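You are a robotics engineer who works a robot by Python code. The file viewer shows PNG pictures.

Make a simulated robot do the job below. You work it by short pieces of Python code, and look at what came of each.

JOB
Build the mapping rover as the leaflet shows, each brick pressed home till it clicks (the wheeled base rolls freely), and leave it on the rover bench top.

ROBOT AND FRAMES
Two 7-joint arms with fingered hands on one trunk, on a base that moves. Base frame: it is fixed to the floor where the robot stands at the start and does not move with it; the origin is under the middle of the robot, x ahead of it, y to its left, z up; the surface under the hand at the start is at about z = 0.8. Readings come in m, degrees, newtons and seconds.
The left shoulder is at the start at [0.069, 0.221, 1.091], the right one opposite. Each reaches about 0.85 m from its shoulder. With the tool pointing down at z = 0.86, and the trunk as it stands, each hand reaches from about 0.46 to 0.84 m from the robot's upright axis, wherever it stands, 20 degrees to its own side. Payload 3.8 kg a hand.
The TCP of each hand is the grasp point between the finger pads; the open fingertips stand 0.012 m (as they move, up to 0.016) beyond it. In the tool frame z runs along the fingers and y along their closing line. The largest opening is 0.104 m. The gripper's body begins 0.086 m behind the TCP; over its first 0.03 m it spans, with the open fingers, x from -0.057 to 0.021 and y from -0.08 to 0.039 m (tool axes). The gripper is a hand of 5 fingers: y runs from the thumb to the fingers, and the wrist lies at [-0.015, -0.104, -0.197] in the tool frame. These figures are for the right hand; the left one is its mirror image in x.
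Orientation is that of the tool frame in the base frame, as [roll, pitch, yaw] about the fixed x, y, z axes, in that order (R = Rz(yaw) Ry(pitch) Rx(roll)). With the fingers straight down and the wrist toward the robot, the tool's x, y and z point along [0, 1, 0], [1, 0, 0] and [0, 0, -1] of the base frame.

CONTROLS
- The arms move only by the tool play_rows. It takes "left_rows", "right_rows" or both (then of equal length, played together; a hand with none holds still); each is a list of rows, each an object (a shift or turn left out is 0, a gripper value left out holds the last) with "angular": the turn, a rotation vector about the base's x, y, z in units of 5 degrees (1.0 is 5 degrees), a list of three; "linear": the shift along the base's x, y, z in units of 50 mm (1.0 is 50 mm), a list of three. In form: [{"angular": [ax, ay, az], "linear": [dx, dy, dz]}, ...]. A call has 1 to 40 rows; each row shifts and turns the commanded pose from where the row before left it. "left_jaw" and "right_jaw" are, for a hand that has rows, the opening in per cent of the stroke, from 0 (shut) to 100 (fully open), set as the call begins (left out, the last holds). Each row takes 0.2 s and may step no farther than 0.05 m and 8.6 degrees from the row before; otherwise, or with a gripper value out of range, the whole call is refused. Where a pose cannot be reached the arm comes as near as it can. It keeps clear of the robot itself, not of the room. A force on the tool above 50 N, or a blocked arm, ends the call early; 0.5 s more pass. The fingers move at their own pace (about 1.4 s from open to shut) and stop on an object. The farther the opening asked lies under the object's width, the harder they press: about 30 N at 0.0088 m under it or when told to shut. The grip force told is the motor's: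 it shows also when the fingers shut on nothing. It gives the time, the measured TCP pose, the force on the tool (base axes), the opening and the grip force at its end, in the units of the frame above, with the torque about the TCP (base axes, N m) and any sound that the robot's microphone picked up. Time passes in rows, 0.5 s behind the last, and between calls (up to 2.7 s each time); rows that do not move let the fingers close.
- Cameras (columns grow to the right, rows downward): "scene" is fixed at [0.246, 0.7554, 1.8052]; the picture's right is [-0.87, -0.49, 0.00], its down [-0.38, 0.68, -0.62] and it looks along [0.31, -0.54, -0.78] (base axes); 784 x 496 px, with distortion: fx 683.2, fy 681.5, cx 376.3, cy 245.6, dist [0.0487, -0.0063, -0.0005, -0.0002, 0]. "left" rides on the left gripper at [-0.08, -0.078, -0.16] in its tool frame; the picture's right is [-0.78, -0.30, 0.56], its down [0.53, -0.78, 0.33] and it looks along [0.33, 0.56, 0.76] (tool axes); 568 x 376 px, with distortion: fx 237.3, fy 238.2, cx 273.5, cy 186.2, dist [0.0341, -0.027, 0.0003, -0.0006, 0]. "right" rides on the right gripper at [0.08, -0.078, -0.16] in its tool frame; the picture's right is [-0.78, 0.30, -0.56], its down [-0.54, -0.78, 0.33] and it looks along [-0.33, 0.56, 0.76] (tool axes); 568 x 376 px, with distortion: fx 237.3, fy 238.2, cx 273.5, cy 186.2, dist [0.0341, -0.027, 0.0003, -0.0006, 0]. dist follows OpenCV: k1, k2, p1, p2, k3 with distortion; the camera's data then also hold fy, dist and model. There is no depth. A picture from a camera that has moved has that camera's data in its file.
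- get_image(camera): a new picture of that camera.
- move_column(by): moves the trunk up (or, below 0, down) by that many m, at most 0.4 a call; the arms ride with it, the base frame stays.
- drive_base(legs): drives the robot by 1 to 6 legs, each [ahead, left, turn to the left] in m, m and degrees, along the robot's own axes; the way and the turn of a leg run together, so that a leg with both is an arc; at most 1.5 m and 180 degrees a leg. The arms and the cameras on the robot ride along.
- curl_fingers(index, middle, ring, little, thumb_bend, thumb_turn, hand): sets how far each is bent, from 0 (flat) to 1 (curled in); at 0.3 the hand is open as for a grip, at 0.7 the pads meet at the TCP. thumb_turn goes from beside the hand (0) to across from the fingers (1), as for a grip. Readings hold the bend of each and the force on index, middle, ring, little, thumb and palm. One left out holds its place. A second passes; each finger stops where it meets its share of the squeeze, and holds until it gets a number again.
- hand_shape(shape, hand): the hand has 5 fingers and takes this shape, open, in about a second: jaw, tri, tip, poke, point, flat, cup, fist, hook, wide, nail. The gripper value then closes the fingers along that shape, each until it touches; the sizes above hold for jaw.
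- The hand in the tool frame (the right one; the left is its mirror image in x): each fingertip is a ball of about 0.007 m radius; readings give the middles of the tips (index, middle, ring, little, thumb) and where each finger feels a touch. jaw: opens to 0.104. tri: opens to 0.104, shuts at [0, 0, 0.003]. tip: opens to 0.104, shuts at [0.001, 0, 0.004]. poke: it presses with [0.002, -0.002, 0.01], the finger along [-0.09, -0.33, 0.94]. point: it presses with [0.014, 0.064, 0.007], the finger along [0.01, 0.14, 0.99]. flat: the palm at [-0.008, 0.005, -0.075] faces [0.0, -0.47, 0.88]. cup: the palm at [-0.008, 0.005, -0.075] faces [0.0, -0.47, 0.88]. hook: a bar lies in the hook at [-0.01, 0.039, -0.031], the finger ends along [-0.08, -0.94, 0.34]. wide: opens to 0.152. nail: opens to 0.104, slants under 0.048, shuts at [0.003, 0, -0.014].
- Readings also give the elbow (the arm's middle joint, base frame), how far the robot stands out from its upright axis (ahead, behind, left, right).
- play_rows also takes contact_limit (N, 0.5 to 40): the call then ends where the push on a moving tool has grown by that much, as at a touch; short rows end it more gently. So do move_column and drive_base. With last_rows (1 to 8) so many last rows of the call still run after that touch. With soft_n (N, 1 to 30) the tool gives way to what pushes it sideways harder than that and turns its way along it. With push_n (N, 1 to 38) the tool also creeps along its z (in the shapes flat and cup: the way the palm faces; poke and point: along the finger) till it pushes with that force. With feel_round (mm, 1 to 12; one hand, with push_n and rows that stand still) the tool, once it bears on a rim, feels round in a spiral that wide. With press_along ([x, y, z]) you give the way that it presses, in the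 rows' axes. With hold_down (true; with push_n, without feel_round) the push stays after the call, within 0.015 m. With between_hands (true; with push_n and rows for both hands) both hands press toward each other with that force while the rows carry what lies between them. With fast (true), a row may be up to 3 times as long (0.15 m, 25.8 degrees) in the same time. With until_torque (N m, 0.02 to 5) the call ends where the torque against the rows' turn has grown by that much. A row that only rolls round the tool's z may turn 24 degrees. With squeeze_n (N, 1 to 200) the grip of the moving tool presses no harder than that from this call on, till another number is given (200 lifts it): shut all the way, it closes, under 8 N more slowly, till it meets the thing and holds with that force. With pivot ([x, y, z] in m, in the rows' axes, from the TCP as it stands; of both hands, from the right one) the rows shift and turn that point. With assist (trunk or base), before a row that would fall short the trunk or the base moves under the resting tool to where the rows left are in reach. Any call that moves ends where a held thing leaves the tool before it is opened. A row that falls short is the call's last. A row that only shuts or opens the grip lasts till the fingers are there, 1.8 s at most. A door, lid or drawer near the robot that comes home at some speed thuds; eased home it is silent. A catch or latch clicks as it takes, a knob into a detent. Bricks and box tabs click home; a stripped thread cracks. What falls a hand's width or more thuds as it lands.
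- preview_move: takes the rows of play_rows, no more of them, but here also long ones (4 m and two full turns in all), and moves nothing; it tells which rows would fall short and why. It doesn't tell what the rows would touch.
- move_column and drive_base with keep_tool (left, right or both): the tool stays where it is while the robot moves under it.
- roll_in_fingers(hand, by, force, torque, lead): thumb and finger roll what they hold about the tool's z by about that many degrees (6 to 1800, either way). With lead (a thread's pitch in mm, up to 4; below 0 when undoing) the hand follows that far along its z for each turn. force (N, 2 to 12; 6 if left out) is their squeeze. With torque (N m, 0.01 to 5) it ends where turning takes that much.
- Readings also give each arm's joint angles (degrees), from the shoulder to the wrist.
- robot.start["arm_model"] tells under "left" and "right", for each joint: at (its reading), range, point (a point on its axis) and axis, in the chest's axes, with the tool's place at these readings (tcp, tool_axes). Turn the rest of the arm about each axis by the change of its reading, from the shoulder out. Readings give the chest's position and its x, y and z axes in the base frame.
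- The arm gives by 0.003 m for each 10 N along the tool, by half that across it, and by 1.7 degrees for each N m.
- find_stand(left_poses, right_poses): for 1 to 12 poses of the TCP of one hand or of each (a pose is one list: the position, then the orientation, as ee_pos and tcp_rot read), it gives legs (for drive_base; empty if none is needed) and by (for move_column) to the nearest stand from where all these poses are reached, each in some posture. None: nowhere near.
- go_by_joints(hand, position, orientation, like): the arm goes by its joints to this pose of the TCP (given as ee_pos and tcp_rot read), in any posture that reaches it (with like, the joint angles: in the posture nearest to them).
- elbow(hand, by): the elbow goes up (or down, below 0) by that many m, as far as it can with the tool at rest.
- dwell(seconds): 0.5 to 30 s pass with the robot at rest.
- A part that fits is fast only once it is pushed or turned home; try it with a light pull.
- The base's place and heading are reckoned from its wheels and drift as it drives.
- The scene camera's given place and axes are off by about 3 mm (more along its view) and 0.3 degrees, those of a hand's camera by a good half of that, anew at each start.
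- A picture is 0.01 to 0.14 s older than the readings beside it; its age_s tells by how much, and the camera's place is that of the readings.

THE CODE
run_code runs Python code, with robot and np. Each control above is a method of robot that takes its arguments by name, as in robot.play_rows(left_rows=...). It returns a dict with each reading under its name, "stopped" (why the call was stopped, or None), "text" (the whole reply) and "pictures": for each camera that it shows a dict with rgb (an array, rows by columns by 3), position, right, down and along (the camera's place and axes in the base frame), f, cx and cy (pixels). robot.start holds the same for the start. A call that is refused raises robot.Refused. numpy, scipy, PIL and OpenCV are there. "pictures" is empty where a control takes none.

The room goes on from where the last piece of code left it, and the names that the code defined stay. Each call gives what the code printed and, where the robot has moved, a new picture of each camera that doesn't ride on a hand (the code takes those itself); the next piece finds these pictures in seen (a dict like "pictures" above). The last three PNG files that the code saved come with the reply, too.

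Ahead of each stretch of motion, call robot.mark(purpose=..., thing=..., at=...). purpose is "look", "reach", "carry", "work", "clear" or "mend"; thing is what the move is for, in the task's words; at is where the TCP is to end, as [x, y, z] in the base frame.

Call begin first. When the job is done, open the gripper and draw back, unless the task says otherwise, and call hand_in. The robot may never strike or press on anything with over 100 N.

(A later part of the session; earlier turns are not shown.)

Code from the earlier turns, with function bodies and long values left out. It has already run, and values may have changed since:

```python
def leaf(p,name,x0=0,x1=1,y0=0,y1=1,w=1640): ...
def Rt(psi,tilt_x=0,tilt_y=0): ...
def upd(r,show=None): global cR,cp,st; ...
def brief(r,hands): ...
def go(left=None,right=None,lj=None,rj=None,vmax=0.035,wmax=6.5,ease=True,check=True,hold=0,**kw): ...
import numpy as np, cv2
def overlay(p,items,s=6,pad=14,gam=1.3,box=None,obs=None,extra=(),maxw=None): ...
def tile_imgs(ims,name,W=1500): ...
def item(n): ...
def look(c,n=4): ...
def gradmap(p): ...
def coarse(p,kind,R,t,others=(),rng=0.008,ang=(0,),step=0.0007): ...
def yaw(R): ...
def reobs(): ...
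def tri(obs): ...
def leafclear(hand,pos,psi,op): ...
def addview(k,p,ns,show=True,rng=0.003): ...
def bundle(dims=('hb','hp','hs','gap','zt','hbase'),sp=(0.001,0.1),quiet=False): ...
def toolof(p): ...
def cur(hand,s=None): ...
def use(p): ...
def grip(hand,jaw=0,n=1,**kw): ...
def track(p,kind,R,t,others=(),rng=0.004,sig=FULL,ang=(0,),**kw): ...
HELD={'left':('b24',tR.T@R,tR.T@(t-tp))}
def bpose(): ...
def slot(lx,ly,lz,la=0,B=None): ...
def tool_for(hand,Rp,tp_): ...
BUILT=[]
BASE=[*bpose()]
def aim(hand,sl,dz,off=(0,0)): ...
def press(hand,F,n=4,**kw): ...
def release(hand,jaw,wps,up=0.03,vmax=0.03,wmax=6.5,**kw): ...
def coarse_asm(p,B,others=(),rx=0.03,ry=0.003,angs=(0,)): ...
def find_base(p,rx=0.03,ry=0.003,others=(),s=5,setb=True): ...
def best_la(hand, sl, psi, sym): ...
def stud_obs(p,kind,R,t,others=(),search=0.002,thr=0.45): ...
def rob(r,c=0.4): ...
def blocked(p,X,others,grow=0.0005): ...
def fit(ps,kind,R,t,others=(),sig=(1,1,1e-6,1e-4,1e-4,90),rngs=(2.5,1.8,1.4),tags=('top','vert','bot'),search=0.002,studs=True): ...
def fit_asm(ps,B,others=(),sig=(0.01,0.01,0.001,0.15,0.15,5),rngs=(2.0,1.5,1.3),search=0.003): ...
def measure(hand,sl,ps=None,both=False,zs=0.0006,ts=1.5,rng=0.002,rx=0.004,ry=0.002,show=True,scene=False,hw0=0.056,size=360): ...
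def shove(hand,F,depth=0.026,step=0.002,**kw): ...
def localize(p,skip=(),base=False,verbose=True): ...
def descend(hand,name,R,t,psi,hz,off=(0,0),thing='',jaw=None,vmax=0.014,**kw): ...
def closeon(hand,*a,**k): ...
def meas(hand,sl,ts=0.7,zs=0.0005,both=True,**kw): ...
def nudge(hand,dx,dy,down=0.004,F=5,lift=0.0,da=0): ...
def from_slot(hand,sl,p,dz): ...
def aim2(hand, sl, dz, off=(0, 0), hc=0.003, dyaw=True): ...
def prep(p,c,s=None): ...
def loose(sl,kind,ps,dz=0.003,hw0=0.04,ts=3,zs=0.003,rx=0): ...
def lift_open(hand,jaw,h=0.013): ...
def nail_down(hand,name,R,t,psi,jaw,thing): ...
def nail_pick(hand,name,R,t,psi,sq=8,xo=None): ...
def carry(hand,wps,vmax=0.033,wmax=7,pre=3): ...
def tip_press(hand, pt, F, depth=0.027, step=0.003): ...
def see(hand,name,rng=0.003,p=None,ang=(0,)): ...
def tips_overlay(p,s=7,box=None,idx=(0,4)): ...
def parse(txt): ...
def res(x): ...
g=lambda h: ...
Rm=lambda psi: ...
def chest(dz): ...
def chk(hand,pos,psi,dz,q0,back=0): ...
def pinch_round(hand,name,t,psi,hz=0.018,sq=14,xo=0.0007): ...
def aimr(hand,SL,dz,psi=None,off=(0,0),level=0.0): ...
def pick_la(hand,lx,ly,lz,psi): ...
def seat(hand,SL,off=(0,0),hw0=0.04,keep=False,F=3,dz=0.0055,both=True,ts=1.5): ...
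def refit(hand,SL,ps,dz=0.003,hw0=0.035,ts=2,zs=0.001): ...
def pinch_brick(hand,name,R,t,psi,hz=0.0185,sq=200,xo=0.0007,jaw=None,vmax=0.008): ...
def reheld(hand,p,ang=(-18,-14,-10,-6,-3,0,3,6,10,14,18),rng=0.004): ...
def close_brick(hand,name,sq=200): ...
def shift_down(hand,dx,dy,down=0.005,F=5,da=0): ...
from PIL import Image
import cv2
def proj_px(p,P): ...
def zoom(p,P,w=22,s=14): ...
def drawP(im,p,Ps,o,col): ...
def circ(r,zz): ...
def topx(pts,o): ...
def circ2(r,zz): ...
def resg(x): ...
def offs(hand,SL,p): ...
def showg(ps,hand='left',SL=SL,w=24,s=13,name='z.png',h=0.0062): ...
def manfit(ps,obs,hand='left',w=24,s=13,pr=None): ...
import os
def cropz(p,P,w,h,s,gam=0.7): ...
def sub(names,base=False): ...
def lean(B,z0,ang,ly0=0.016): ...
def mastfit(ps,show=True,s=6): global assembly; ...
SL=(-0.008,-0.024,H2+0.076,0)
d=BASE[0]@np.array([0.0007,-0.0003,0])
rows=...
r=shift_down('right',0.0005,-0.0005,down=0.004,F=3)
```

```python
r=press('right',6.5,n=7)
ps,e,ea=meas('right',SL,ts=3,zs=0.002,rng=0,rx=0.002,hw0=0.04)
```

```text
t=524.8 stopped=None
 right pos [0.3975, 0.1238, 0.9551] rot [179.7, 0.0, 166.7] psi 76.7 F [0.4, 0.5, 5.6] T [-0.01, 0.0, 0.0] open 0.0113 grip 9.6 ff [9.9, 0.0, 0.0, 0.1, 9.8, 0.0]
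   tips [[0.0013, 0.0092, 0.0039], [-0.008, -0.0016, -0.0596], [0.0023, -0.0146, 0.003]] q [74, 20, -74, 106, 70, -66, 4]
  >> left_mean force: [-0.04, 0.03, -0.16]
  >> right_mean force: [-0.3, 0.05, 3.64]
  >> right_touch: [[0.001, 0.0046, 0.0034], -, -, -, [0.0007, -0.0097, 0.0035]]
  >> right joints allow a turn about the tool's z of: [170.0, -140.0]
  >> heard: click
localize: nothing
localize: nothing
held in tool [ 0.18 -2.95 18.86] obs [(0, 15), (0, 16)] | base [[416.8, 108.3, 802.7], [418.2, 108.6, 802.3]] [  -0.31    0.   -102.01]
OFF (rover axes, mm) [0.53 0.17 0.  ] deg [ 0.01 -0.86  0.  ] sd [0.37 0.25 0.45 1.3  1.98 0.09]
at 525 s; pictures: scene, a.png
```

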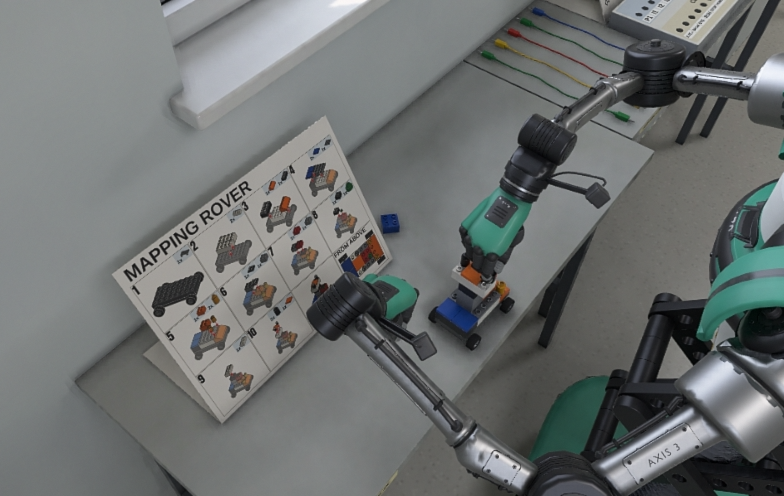

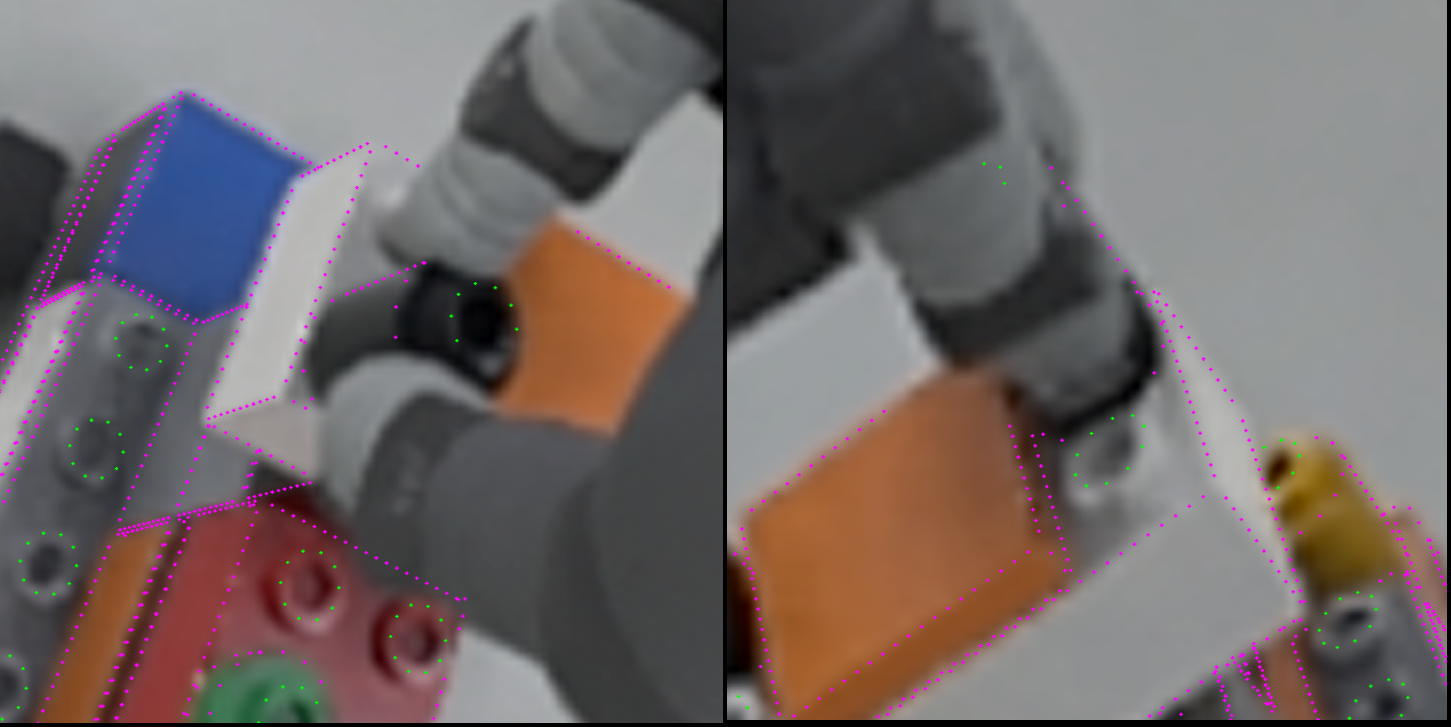

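```python
robot.mark(purpose='clear',thing='second black round brick',at=[0.42,-0.09,1.0])
r=press('right',1.0,n=3,squeeze_n=4)
HELD.pop('right',None); BUILT.append(('rB','r11',)+tuple(SL))
rows=[{'linear':[0,0,0.0003/0.05]},{'linear':[0,0,0.001/0.05]},{'linear':[0,0,0.004/0.05]},{'linear':[0,0,0.009/0.05]},{'linear':[0,0,0.011/0.05]},{'linear':[0,0,0.008/0.05]}]
r=upd(robot.play_rows(right_rows=rows,right_jaw=28)); brief(r,['right'])
ps=[look('right'),look('left')]
for q in ps: localize(q,verbose=False)
find_base(ps[0],0.006,0.002)
M=mastfit(ps,s=5)
```

```text
t=525.9 stopped=None
 right pos [0.3963, 0.124, 0.9563] rot [179.9, 0.0, 166.8] psi 76.8 F [-1.5, 0.0, 1.0] T [0.02, -0.01, 0.02] open 0.0114 grip 4.4 ff [4.3, 0.1, 0.1, 0.0, 4.0, 0.1]
   tips [[0.0011, 0.0105, 0.0041], [-0.007, -0.0023, -0.0571], [0.0007, -0.016, 0.0034]] q [75, 20, -74, 106, 70, -66, 4]
  >> left_mean force: [-0.07, -0.15, -0.24]
  >> right_mean force: [-1.04, 0.28, 2.95]
  >> right_touch: [[0.0, 0.0046, 0.0034], -, -, -, [-0.0008, -0.0098, 0.0028]]
  >> right joints allow a turn about the tool's z of: [170.0, -140.0]
t=529.2 stopped=None
 right pos [0.3953, 0.1222, 0.9866] rot [-180.0, 0.0, 166.8] psi 76.8 F [-0.1, 0.5, 0.3] T [0.0, -0.03, -0.02] open 0.0278 grip 0.0 ff [0.1, 0.1, 0.0, 0.1, 0.0, 0.0]
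   tips [[-0.0003, 0.0224, 0.0041], [-0.0093, -0.0039, -0.0469], [0.0, -0.0226, 0.0029]] q [77, 19, -71, 106, 73, -70, 5]
  >> right joints allow a turn about the tool's z of: [170.0, -140.0]
localize: nothing
localize: nothing
right base [416.6 108.4 803.4] [  -0.28   -0.08 -102.03] (0.1, 6, 697) moved [-0.  -0.2  0.8]
right [416.4 108.3 803.5] -101.9 (0.11, 4, 568) (0.08, 1, 70) W2 shift [ 1.4 -0.6  1.4] rot [-1.2 -2.6  0.2]
left [418.  109.2 803.3] -101.7 (0.09, 3, 420) (0.06, 2, 123) W2 shift [-0.6  0.1  0.2] rot [0.3 0.3 0.5]
at 529 s; pictures: scene, a.png
```

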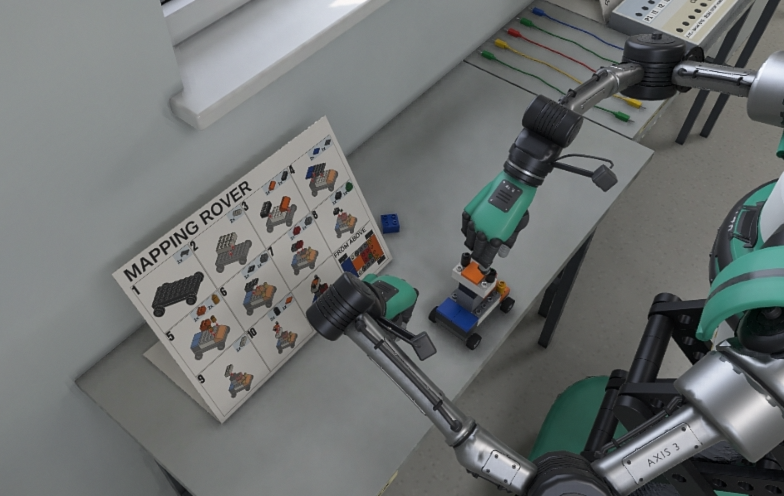

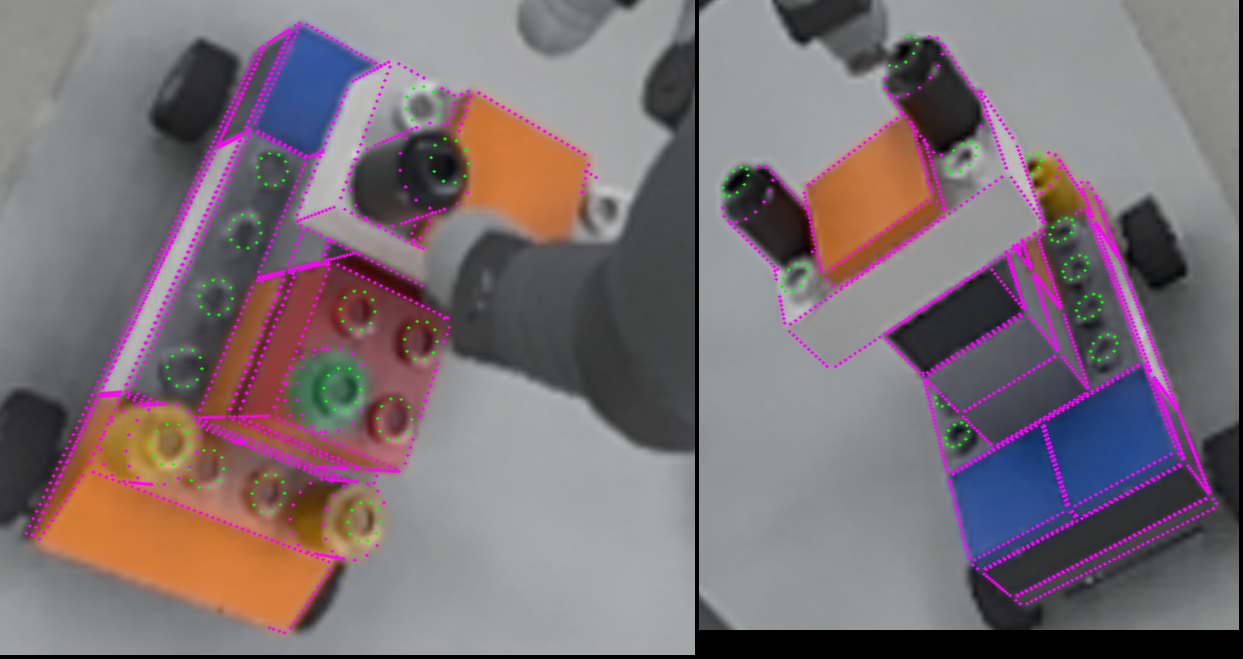

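```python
robot.mark(purpose='clear',thing='mapping rover',at=[0.42,-0.10,1.0])
c0,R0=cur('right')
r=go(right=[(c0+[0.002,-0.03,0.012],Rt(75)),(np.array([0.42,-0.10,0.995]),Rt(60))],left=[(np.array([0.445,0.345,0.985]),Rt(-80))],lj=100,rj=100,squeeze_n=200,hold=1)
pl,pr,sc=look('left'),look('right'),look('scene')
Image.fromarray(np.vstack([cv2.resize(p['rgb'],None,fx=2,fy=2,interpolation=cv2.INTER_CUBIC) for p in (pl,pr)])).save('raw.png')
Pm=slot(0,0,0.085,0,BASE)[1]
tile_imgs([cropz(pl,Pm,60,62,6,0.8)[0],cropz(pr,Pm,60,62,6,0.8)[0]],'a.png')
a1=leaf(pr,'l.png',0.0,1,0.62,1,w=1400); a2=leaf(sc,'l2.png',0.0,1,0.62,1,w=1400); a3=leaf(pl,'l3.png',0.0,1,0.62,1,w=1400)
Image.fromarray(np.vstack([a1,a2,a3])).save('l.png')
import os; os.remove('l2.png'); os.remove('l3.png')
```

```text
t=531.5 stopped=None
 left pos [0.4462, 0.3457, 0.9837] rot [-180.0, -0.1, 9.6] psi -80.4 F [0.1, -0.1, -0.3] T [0.02, -0.01, 0.01] open 0.0987 grip 0.1 ff [0.0, 0.0, 0.0, 0.0, 0.0, 0.0]
   tips [[-0.0011, 0.058, 0.0017], [0.009, -0.0038, -0.0471], [0.0002, -0.0603, 0.0018]] q [34, 60, -8, 95, 99, -98, -61]
 right pos [0.4214, -0.0986, 0.9942] rot [-179.8, -0.5, 150.2] psi 60.2 F [0.4, 0.0, 1.4] T [0.02, -0.01, 0.02] open 0.0988 grip 0.0 ff [0.0, 0.0, 0.0, 0.0, 0.0, 0.1]
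   tips [[-0.0007, 0.0583, 0.0024], [-0.0087, -0.0035, -0.047], [-0.0002, -0.0583, 0.0023]] q [69, 59, -58, 124, 84, -67, 0]
  >> left joints allow a turn about the tool's z of: [120.0, -140.0]
  >> right joints allow a turn about the tool's z of: [180.0, -180.0]
Traceback (most recent call last):
  File "code257", line 8, in <module>
    a1=leaf(pr,'l.png',0.0,1,0.62,1,w=1400); a2=leaf(sc,'l2.png',0.0,1,0.62,1,w=1400); a3=leaf(pl,'l3.png',0.0,1,0.62,1,w=1400)
  File "code3", line 8, in leaf
    im=warp(p,TL+U*x0+V*y0,U*(x1-x0)/w,V*(y1-y0)/hh,w,hh)
              ~~^~~~~
ValueError: operands could not be broadcast together with shapes (3,) (10,2)
at 532 s; pictures: scene, raw.png, a.png
```

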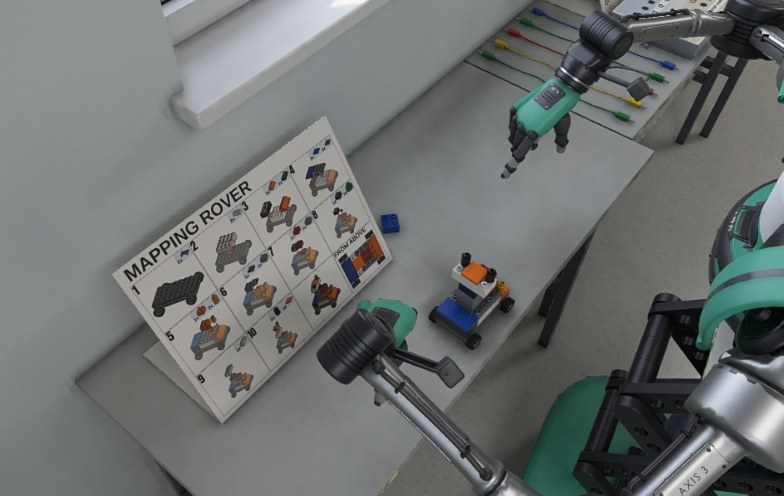

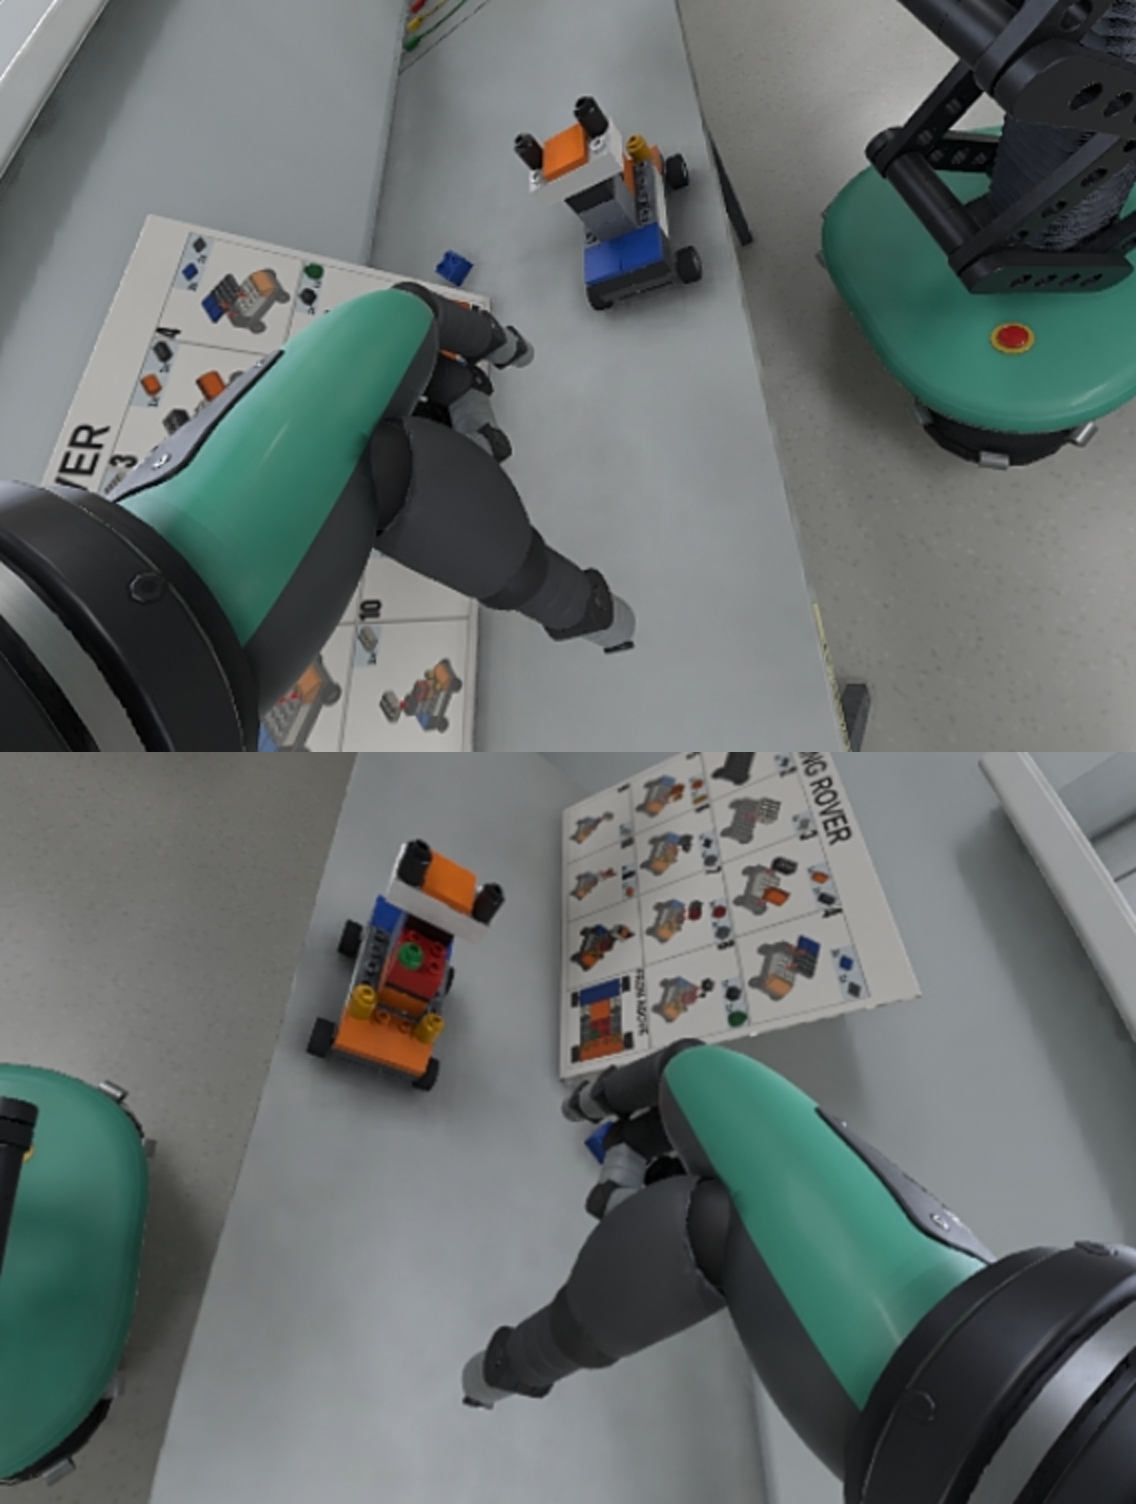

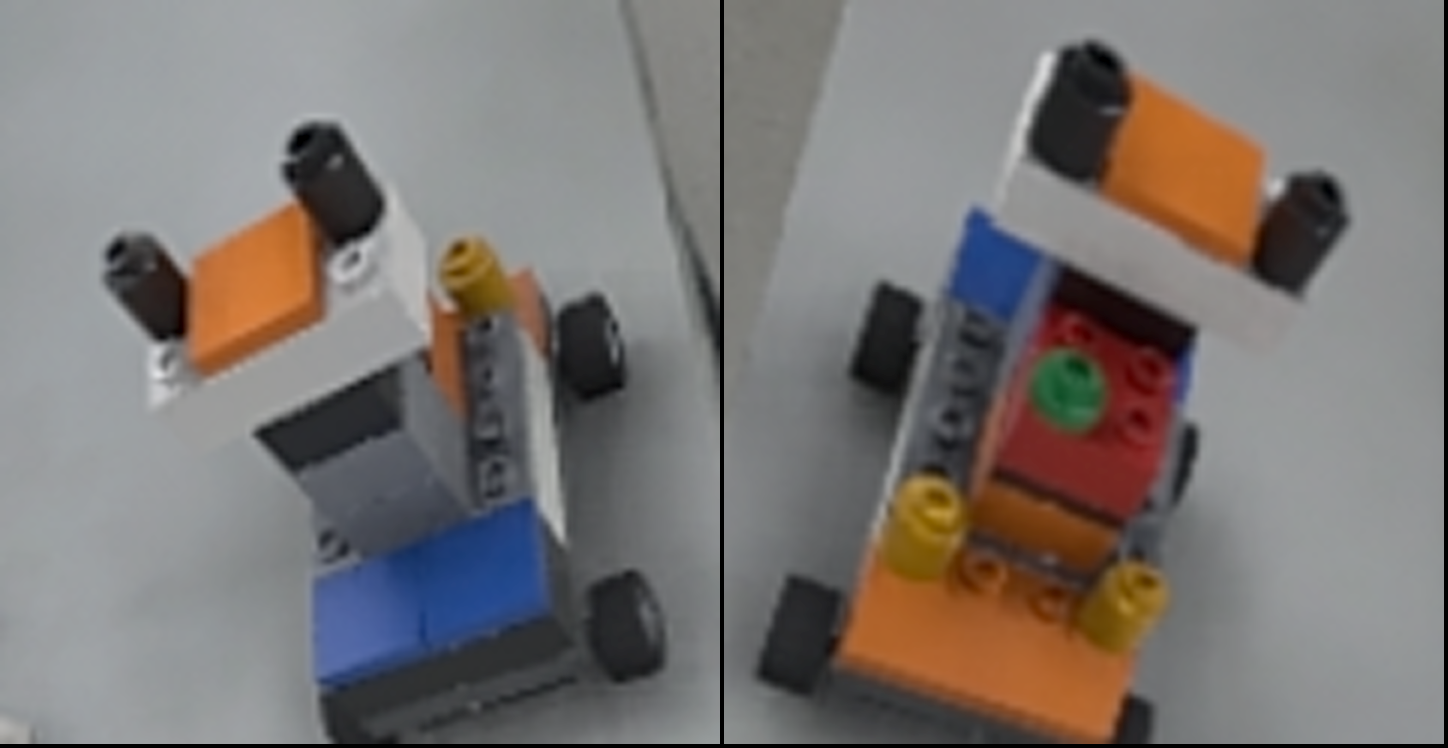

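```python
for q in (pl,pr): localize(q,verbose=False)
find_base(pr,0.004,0.002)
keep=list(BUILT)
try:
    for n in ('W2','tO','rA','rB','K22'):
        b=[x for x in keep if x[0]==n][0]
        BUILT[:]=[x for x in keep if x[0]!=n]
        print(n,end=' ')
        try: loose(b[2:],b[1],[pr,pl],dz=0.0,ts=2,zs=0.002)
        except Exception as ex: print('err',ex)
finally:
    BUILT[:]=keep
    HELD.clear()
a=cv2.resize(np.ascontiguousarray(np.rot90(pr['rgb'][55:165,275:335],1)),None,fx=12,fy=12,interpolation=cv2.INTER_CUBIC)
Image.fromarray(a).save('l.png')
b=cv2.resize(sc['rgb'][215:365,255:535],None,fx=5,fy=5,interpolation=cv2.INTER_CUBIC)
Image.fromarray(b).save('s.png')
```

```text
localize: nothing
localize: nothing
right base [418.1 107.4 803.2] [  -0.19   -0.11 -102.01] (0.13, 8, 612) moved [ 0.6  1.7 -0.3]
W2 localize: nothing
localize: nothing
held in tool [110.12 193.68  78.09] obs [(0, 70), (0, 104)] | base [[418.2, 107.7, 802.8], [417.8, 109.4, 802.5]] [  -0.21   -0.07 -102.04]
OFF (rover axes, mm) [ 0.12 -0.1  -0.05] deg [ 0.33 -0.83  0.52] sd [0.35 0.16 0.16 0.43 0.79 0.44]
tO localize: nothing
localize: nothing
held in tool [109.86 193.98  58.82] obs [(0, 66), (0, 76)] | base [[418.2, 107.7, 802.8], [417.9, 109.1, 802.1]] [  -0.18   -0.11 -102.  ]
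OFF (rover axes, mm) [0.01 0.37 0.3 ] deg [ 0.69 -0.55  0.72] sd [0.2  0.17 0.15 0.67 0.48 0.68]
rA localize: nothing
localize: nothing
held in tool [ 84.97 193.89  59.01] obs [(1, 32), (1, 27)] | base [[418.2, 107.7, 802.8], [417.9, 109.3, 802.4]] [  -0.2   -0.1 -102. ]
OFF (rover axes, mm) [-0.37  0.05 -0.08] deg [-0.51 -0.01 -0.  ] sd [0.4  0.24 0.2  0.81 1.16 0.11]
rB localize: nothing
localize: nothing
held in tool [130.14 178.41  58.83] obs [(1, 35), (1, 31)] | base [[418.1, 107.5, 803.2], [417.9, 109.3, 802.4]] [  -0.2    -0.11 -102.03]
OFF (rover axes, mm) [ 0.49  0.39 -0.01] deg [ 1.01 -0.13 -0.  ] sd [0.42 0.21 0.19 0.71 1.18 0.11]
K22 localize: nothing
localize: nothing
held in tool [110.02 193.41  96.96] obs [(0, 26), (0, 51)] | base [[418.2, 107.6, 803.0], [417.8, 109.5, 802.5]] [  -0.21   -0.08 -102.05]
OFF (rover axes, mm) [ 0.39 -0.11 -0.11] deg [ 0.2  -0.56 -0.11] sd [0.58 0.28 0.28 1.11 1.13 0.93]
at 532 s; pictures: a.png, l.png, s.png
```

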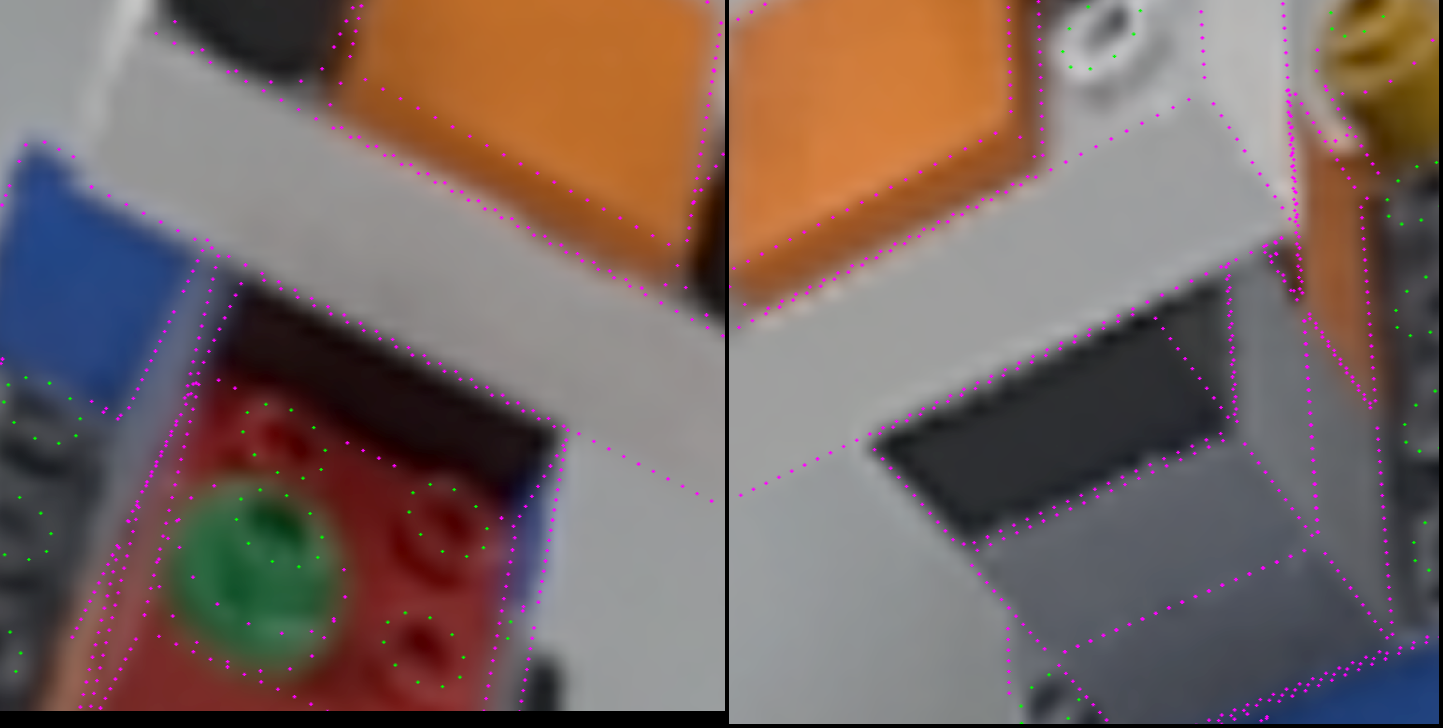

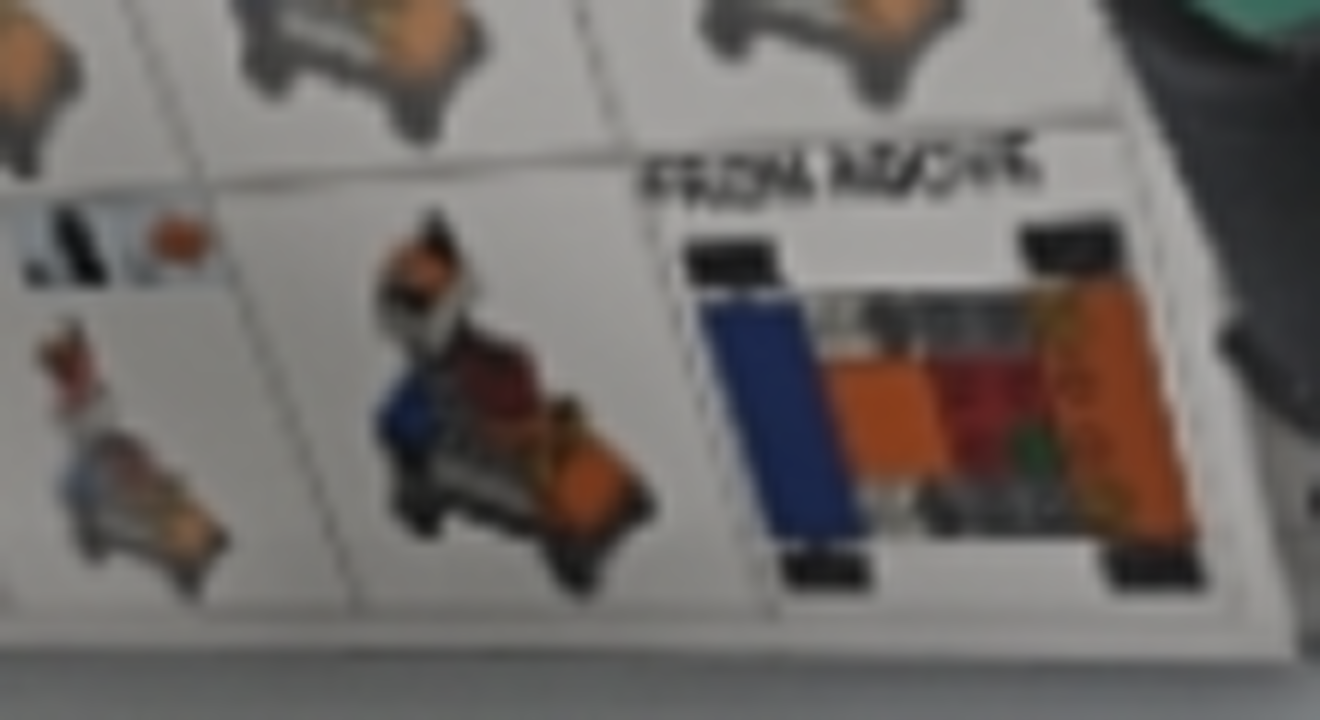

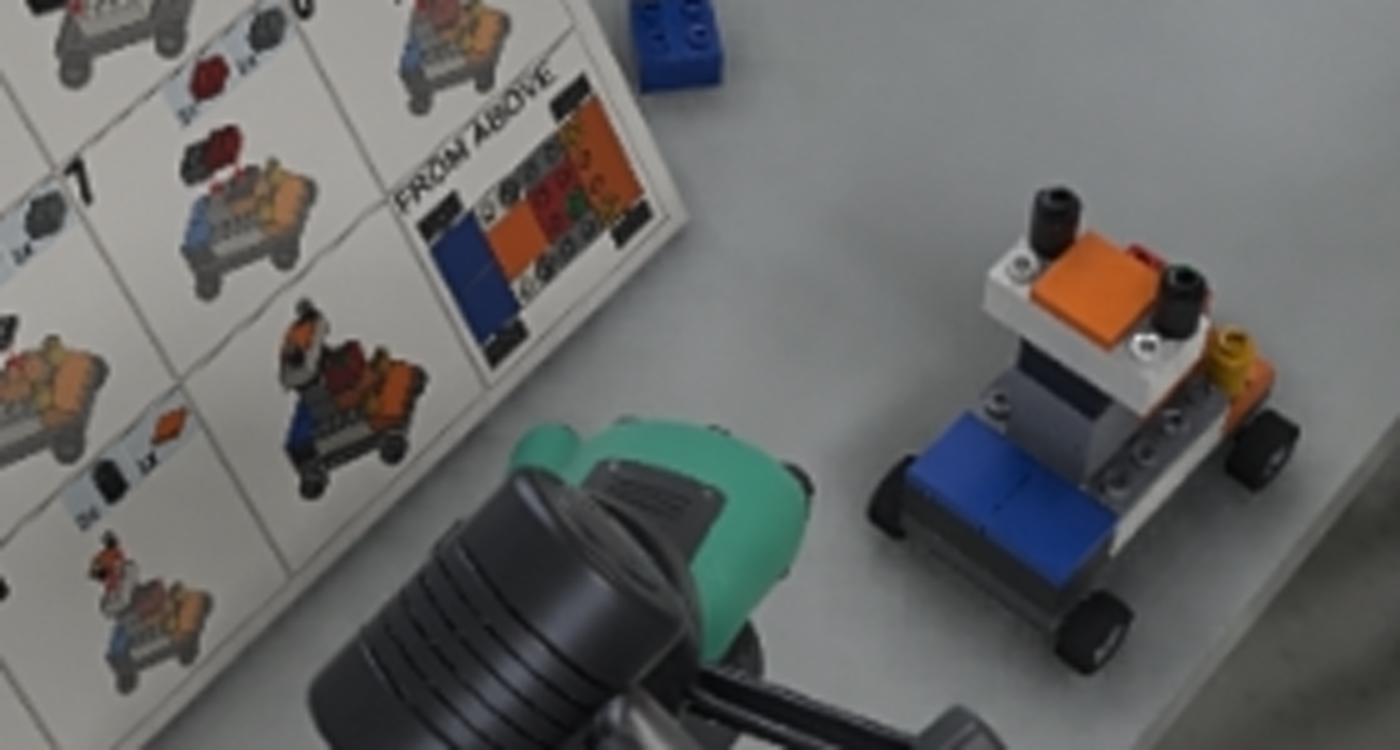

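Request:
hand_in()

```text
Handed in.
```

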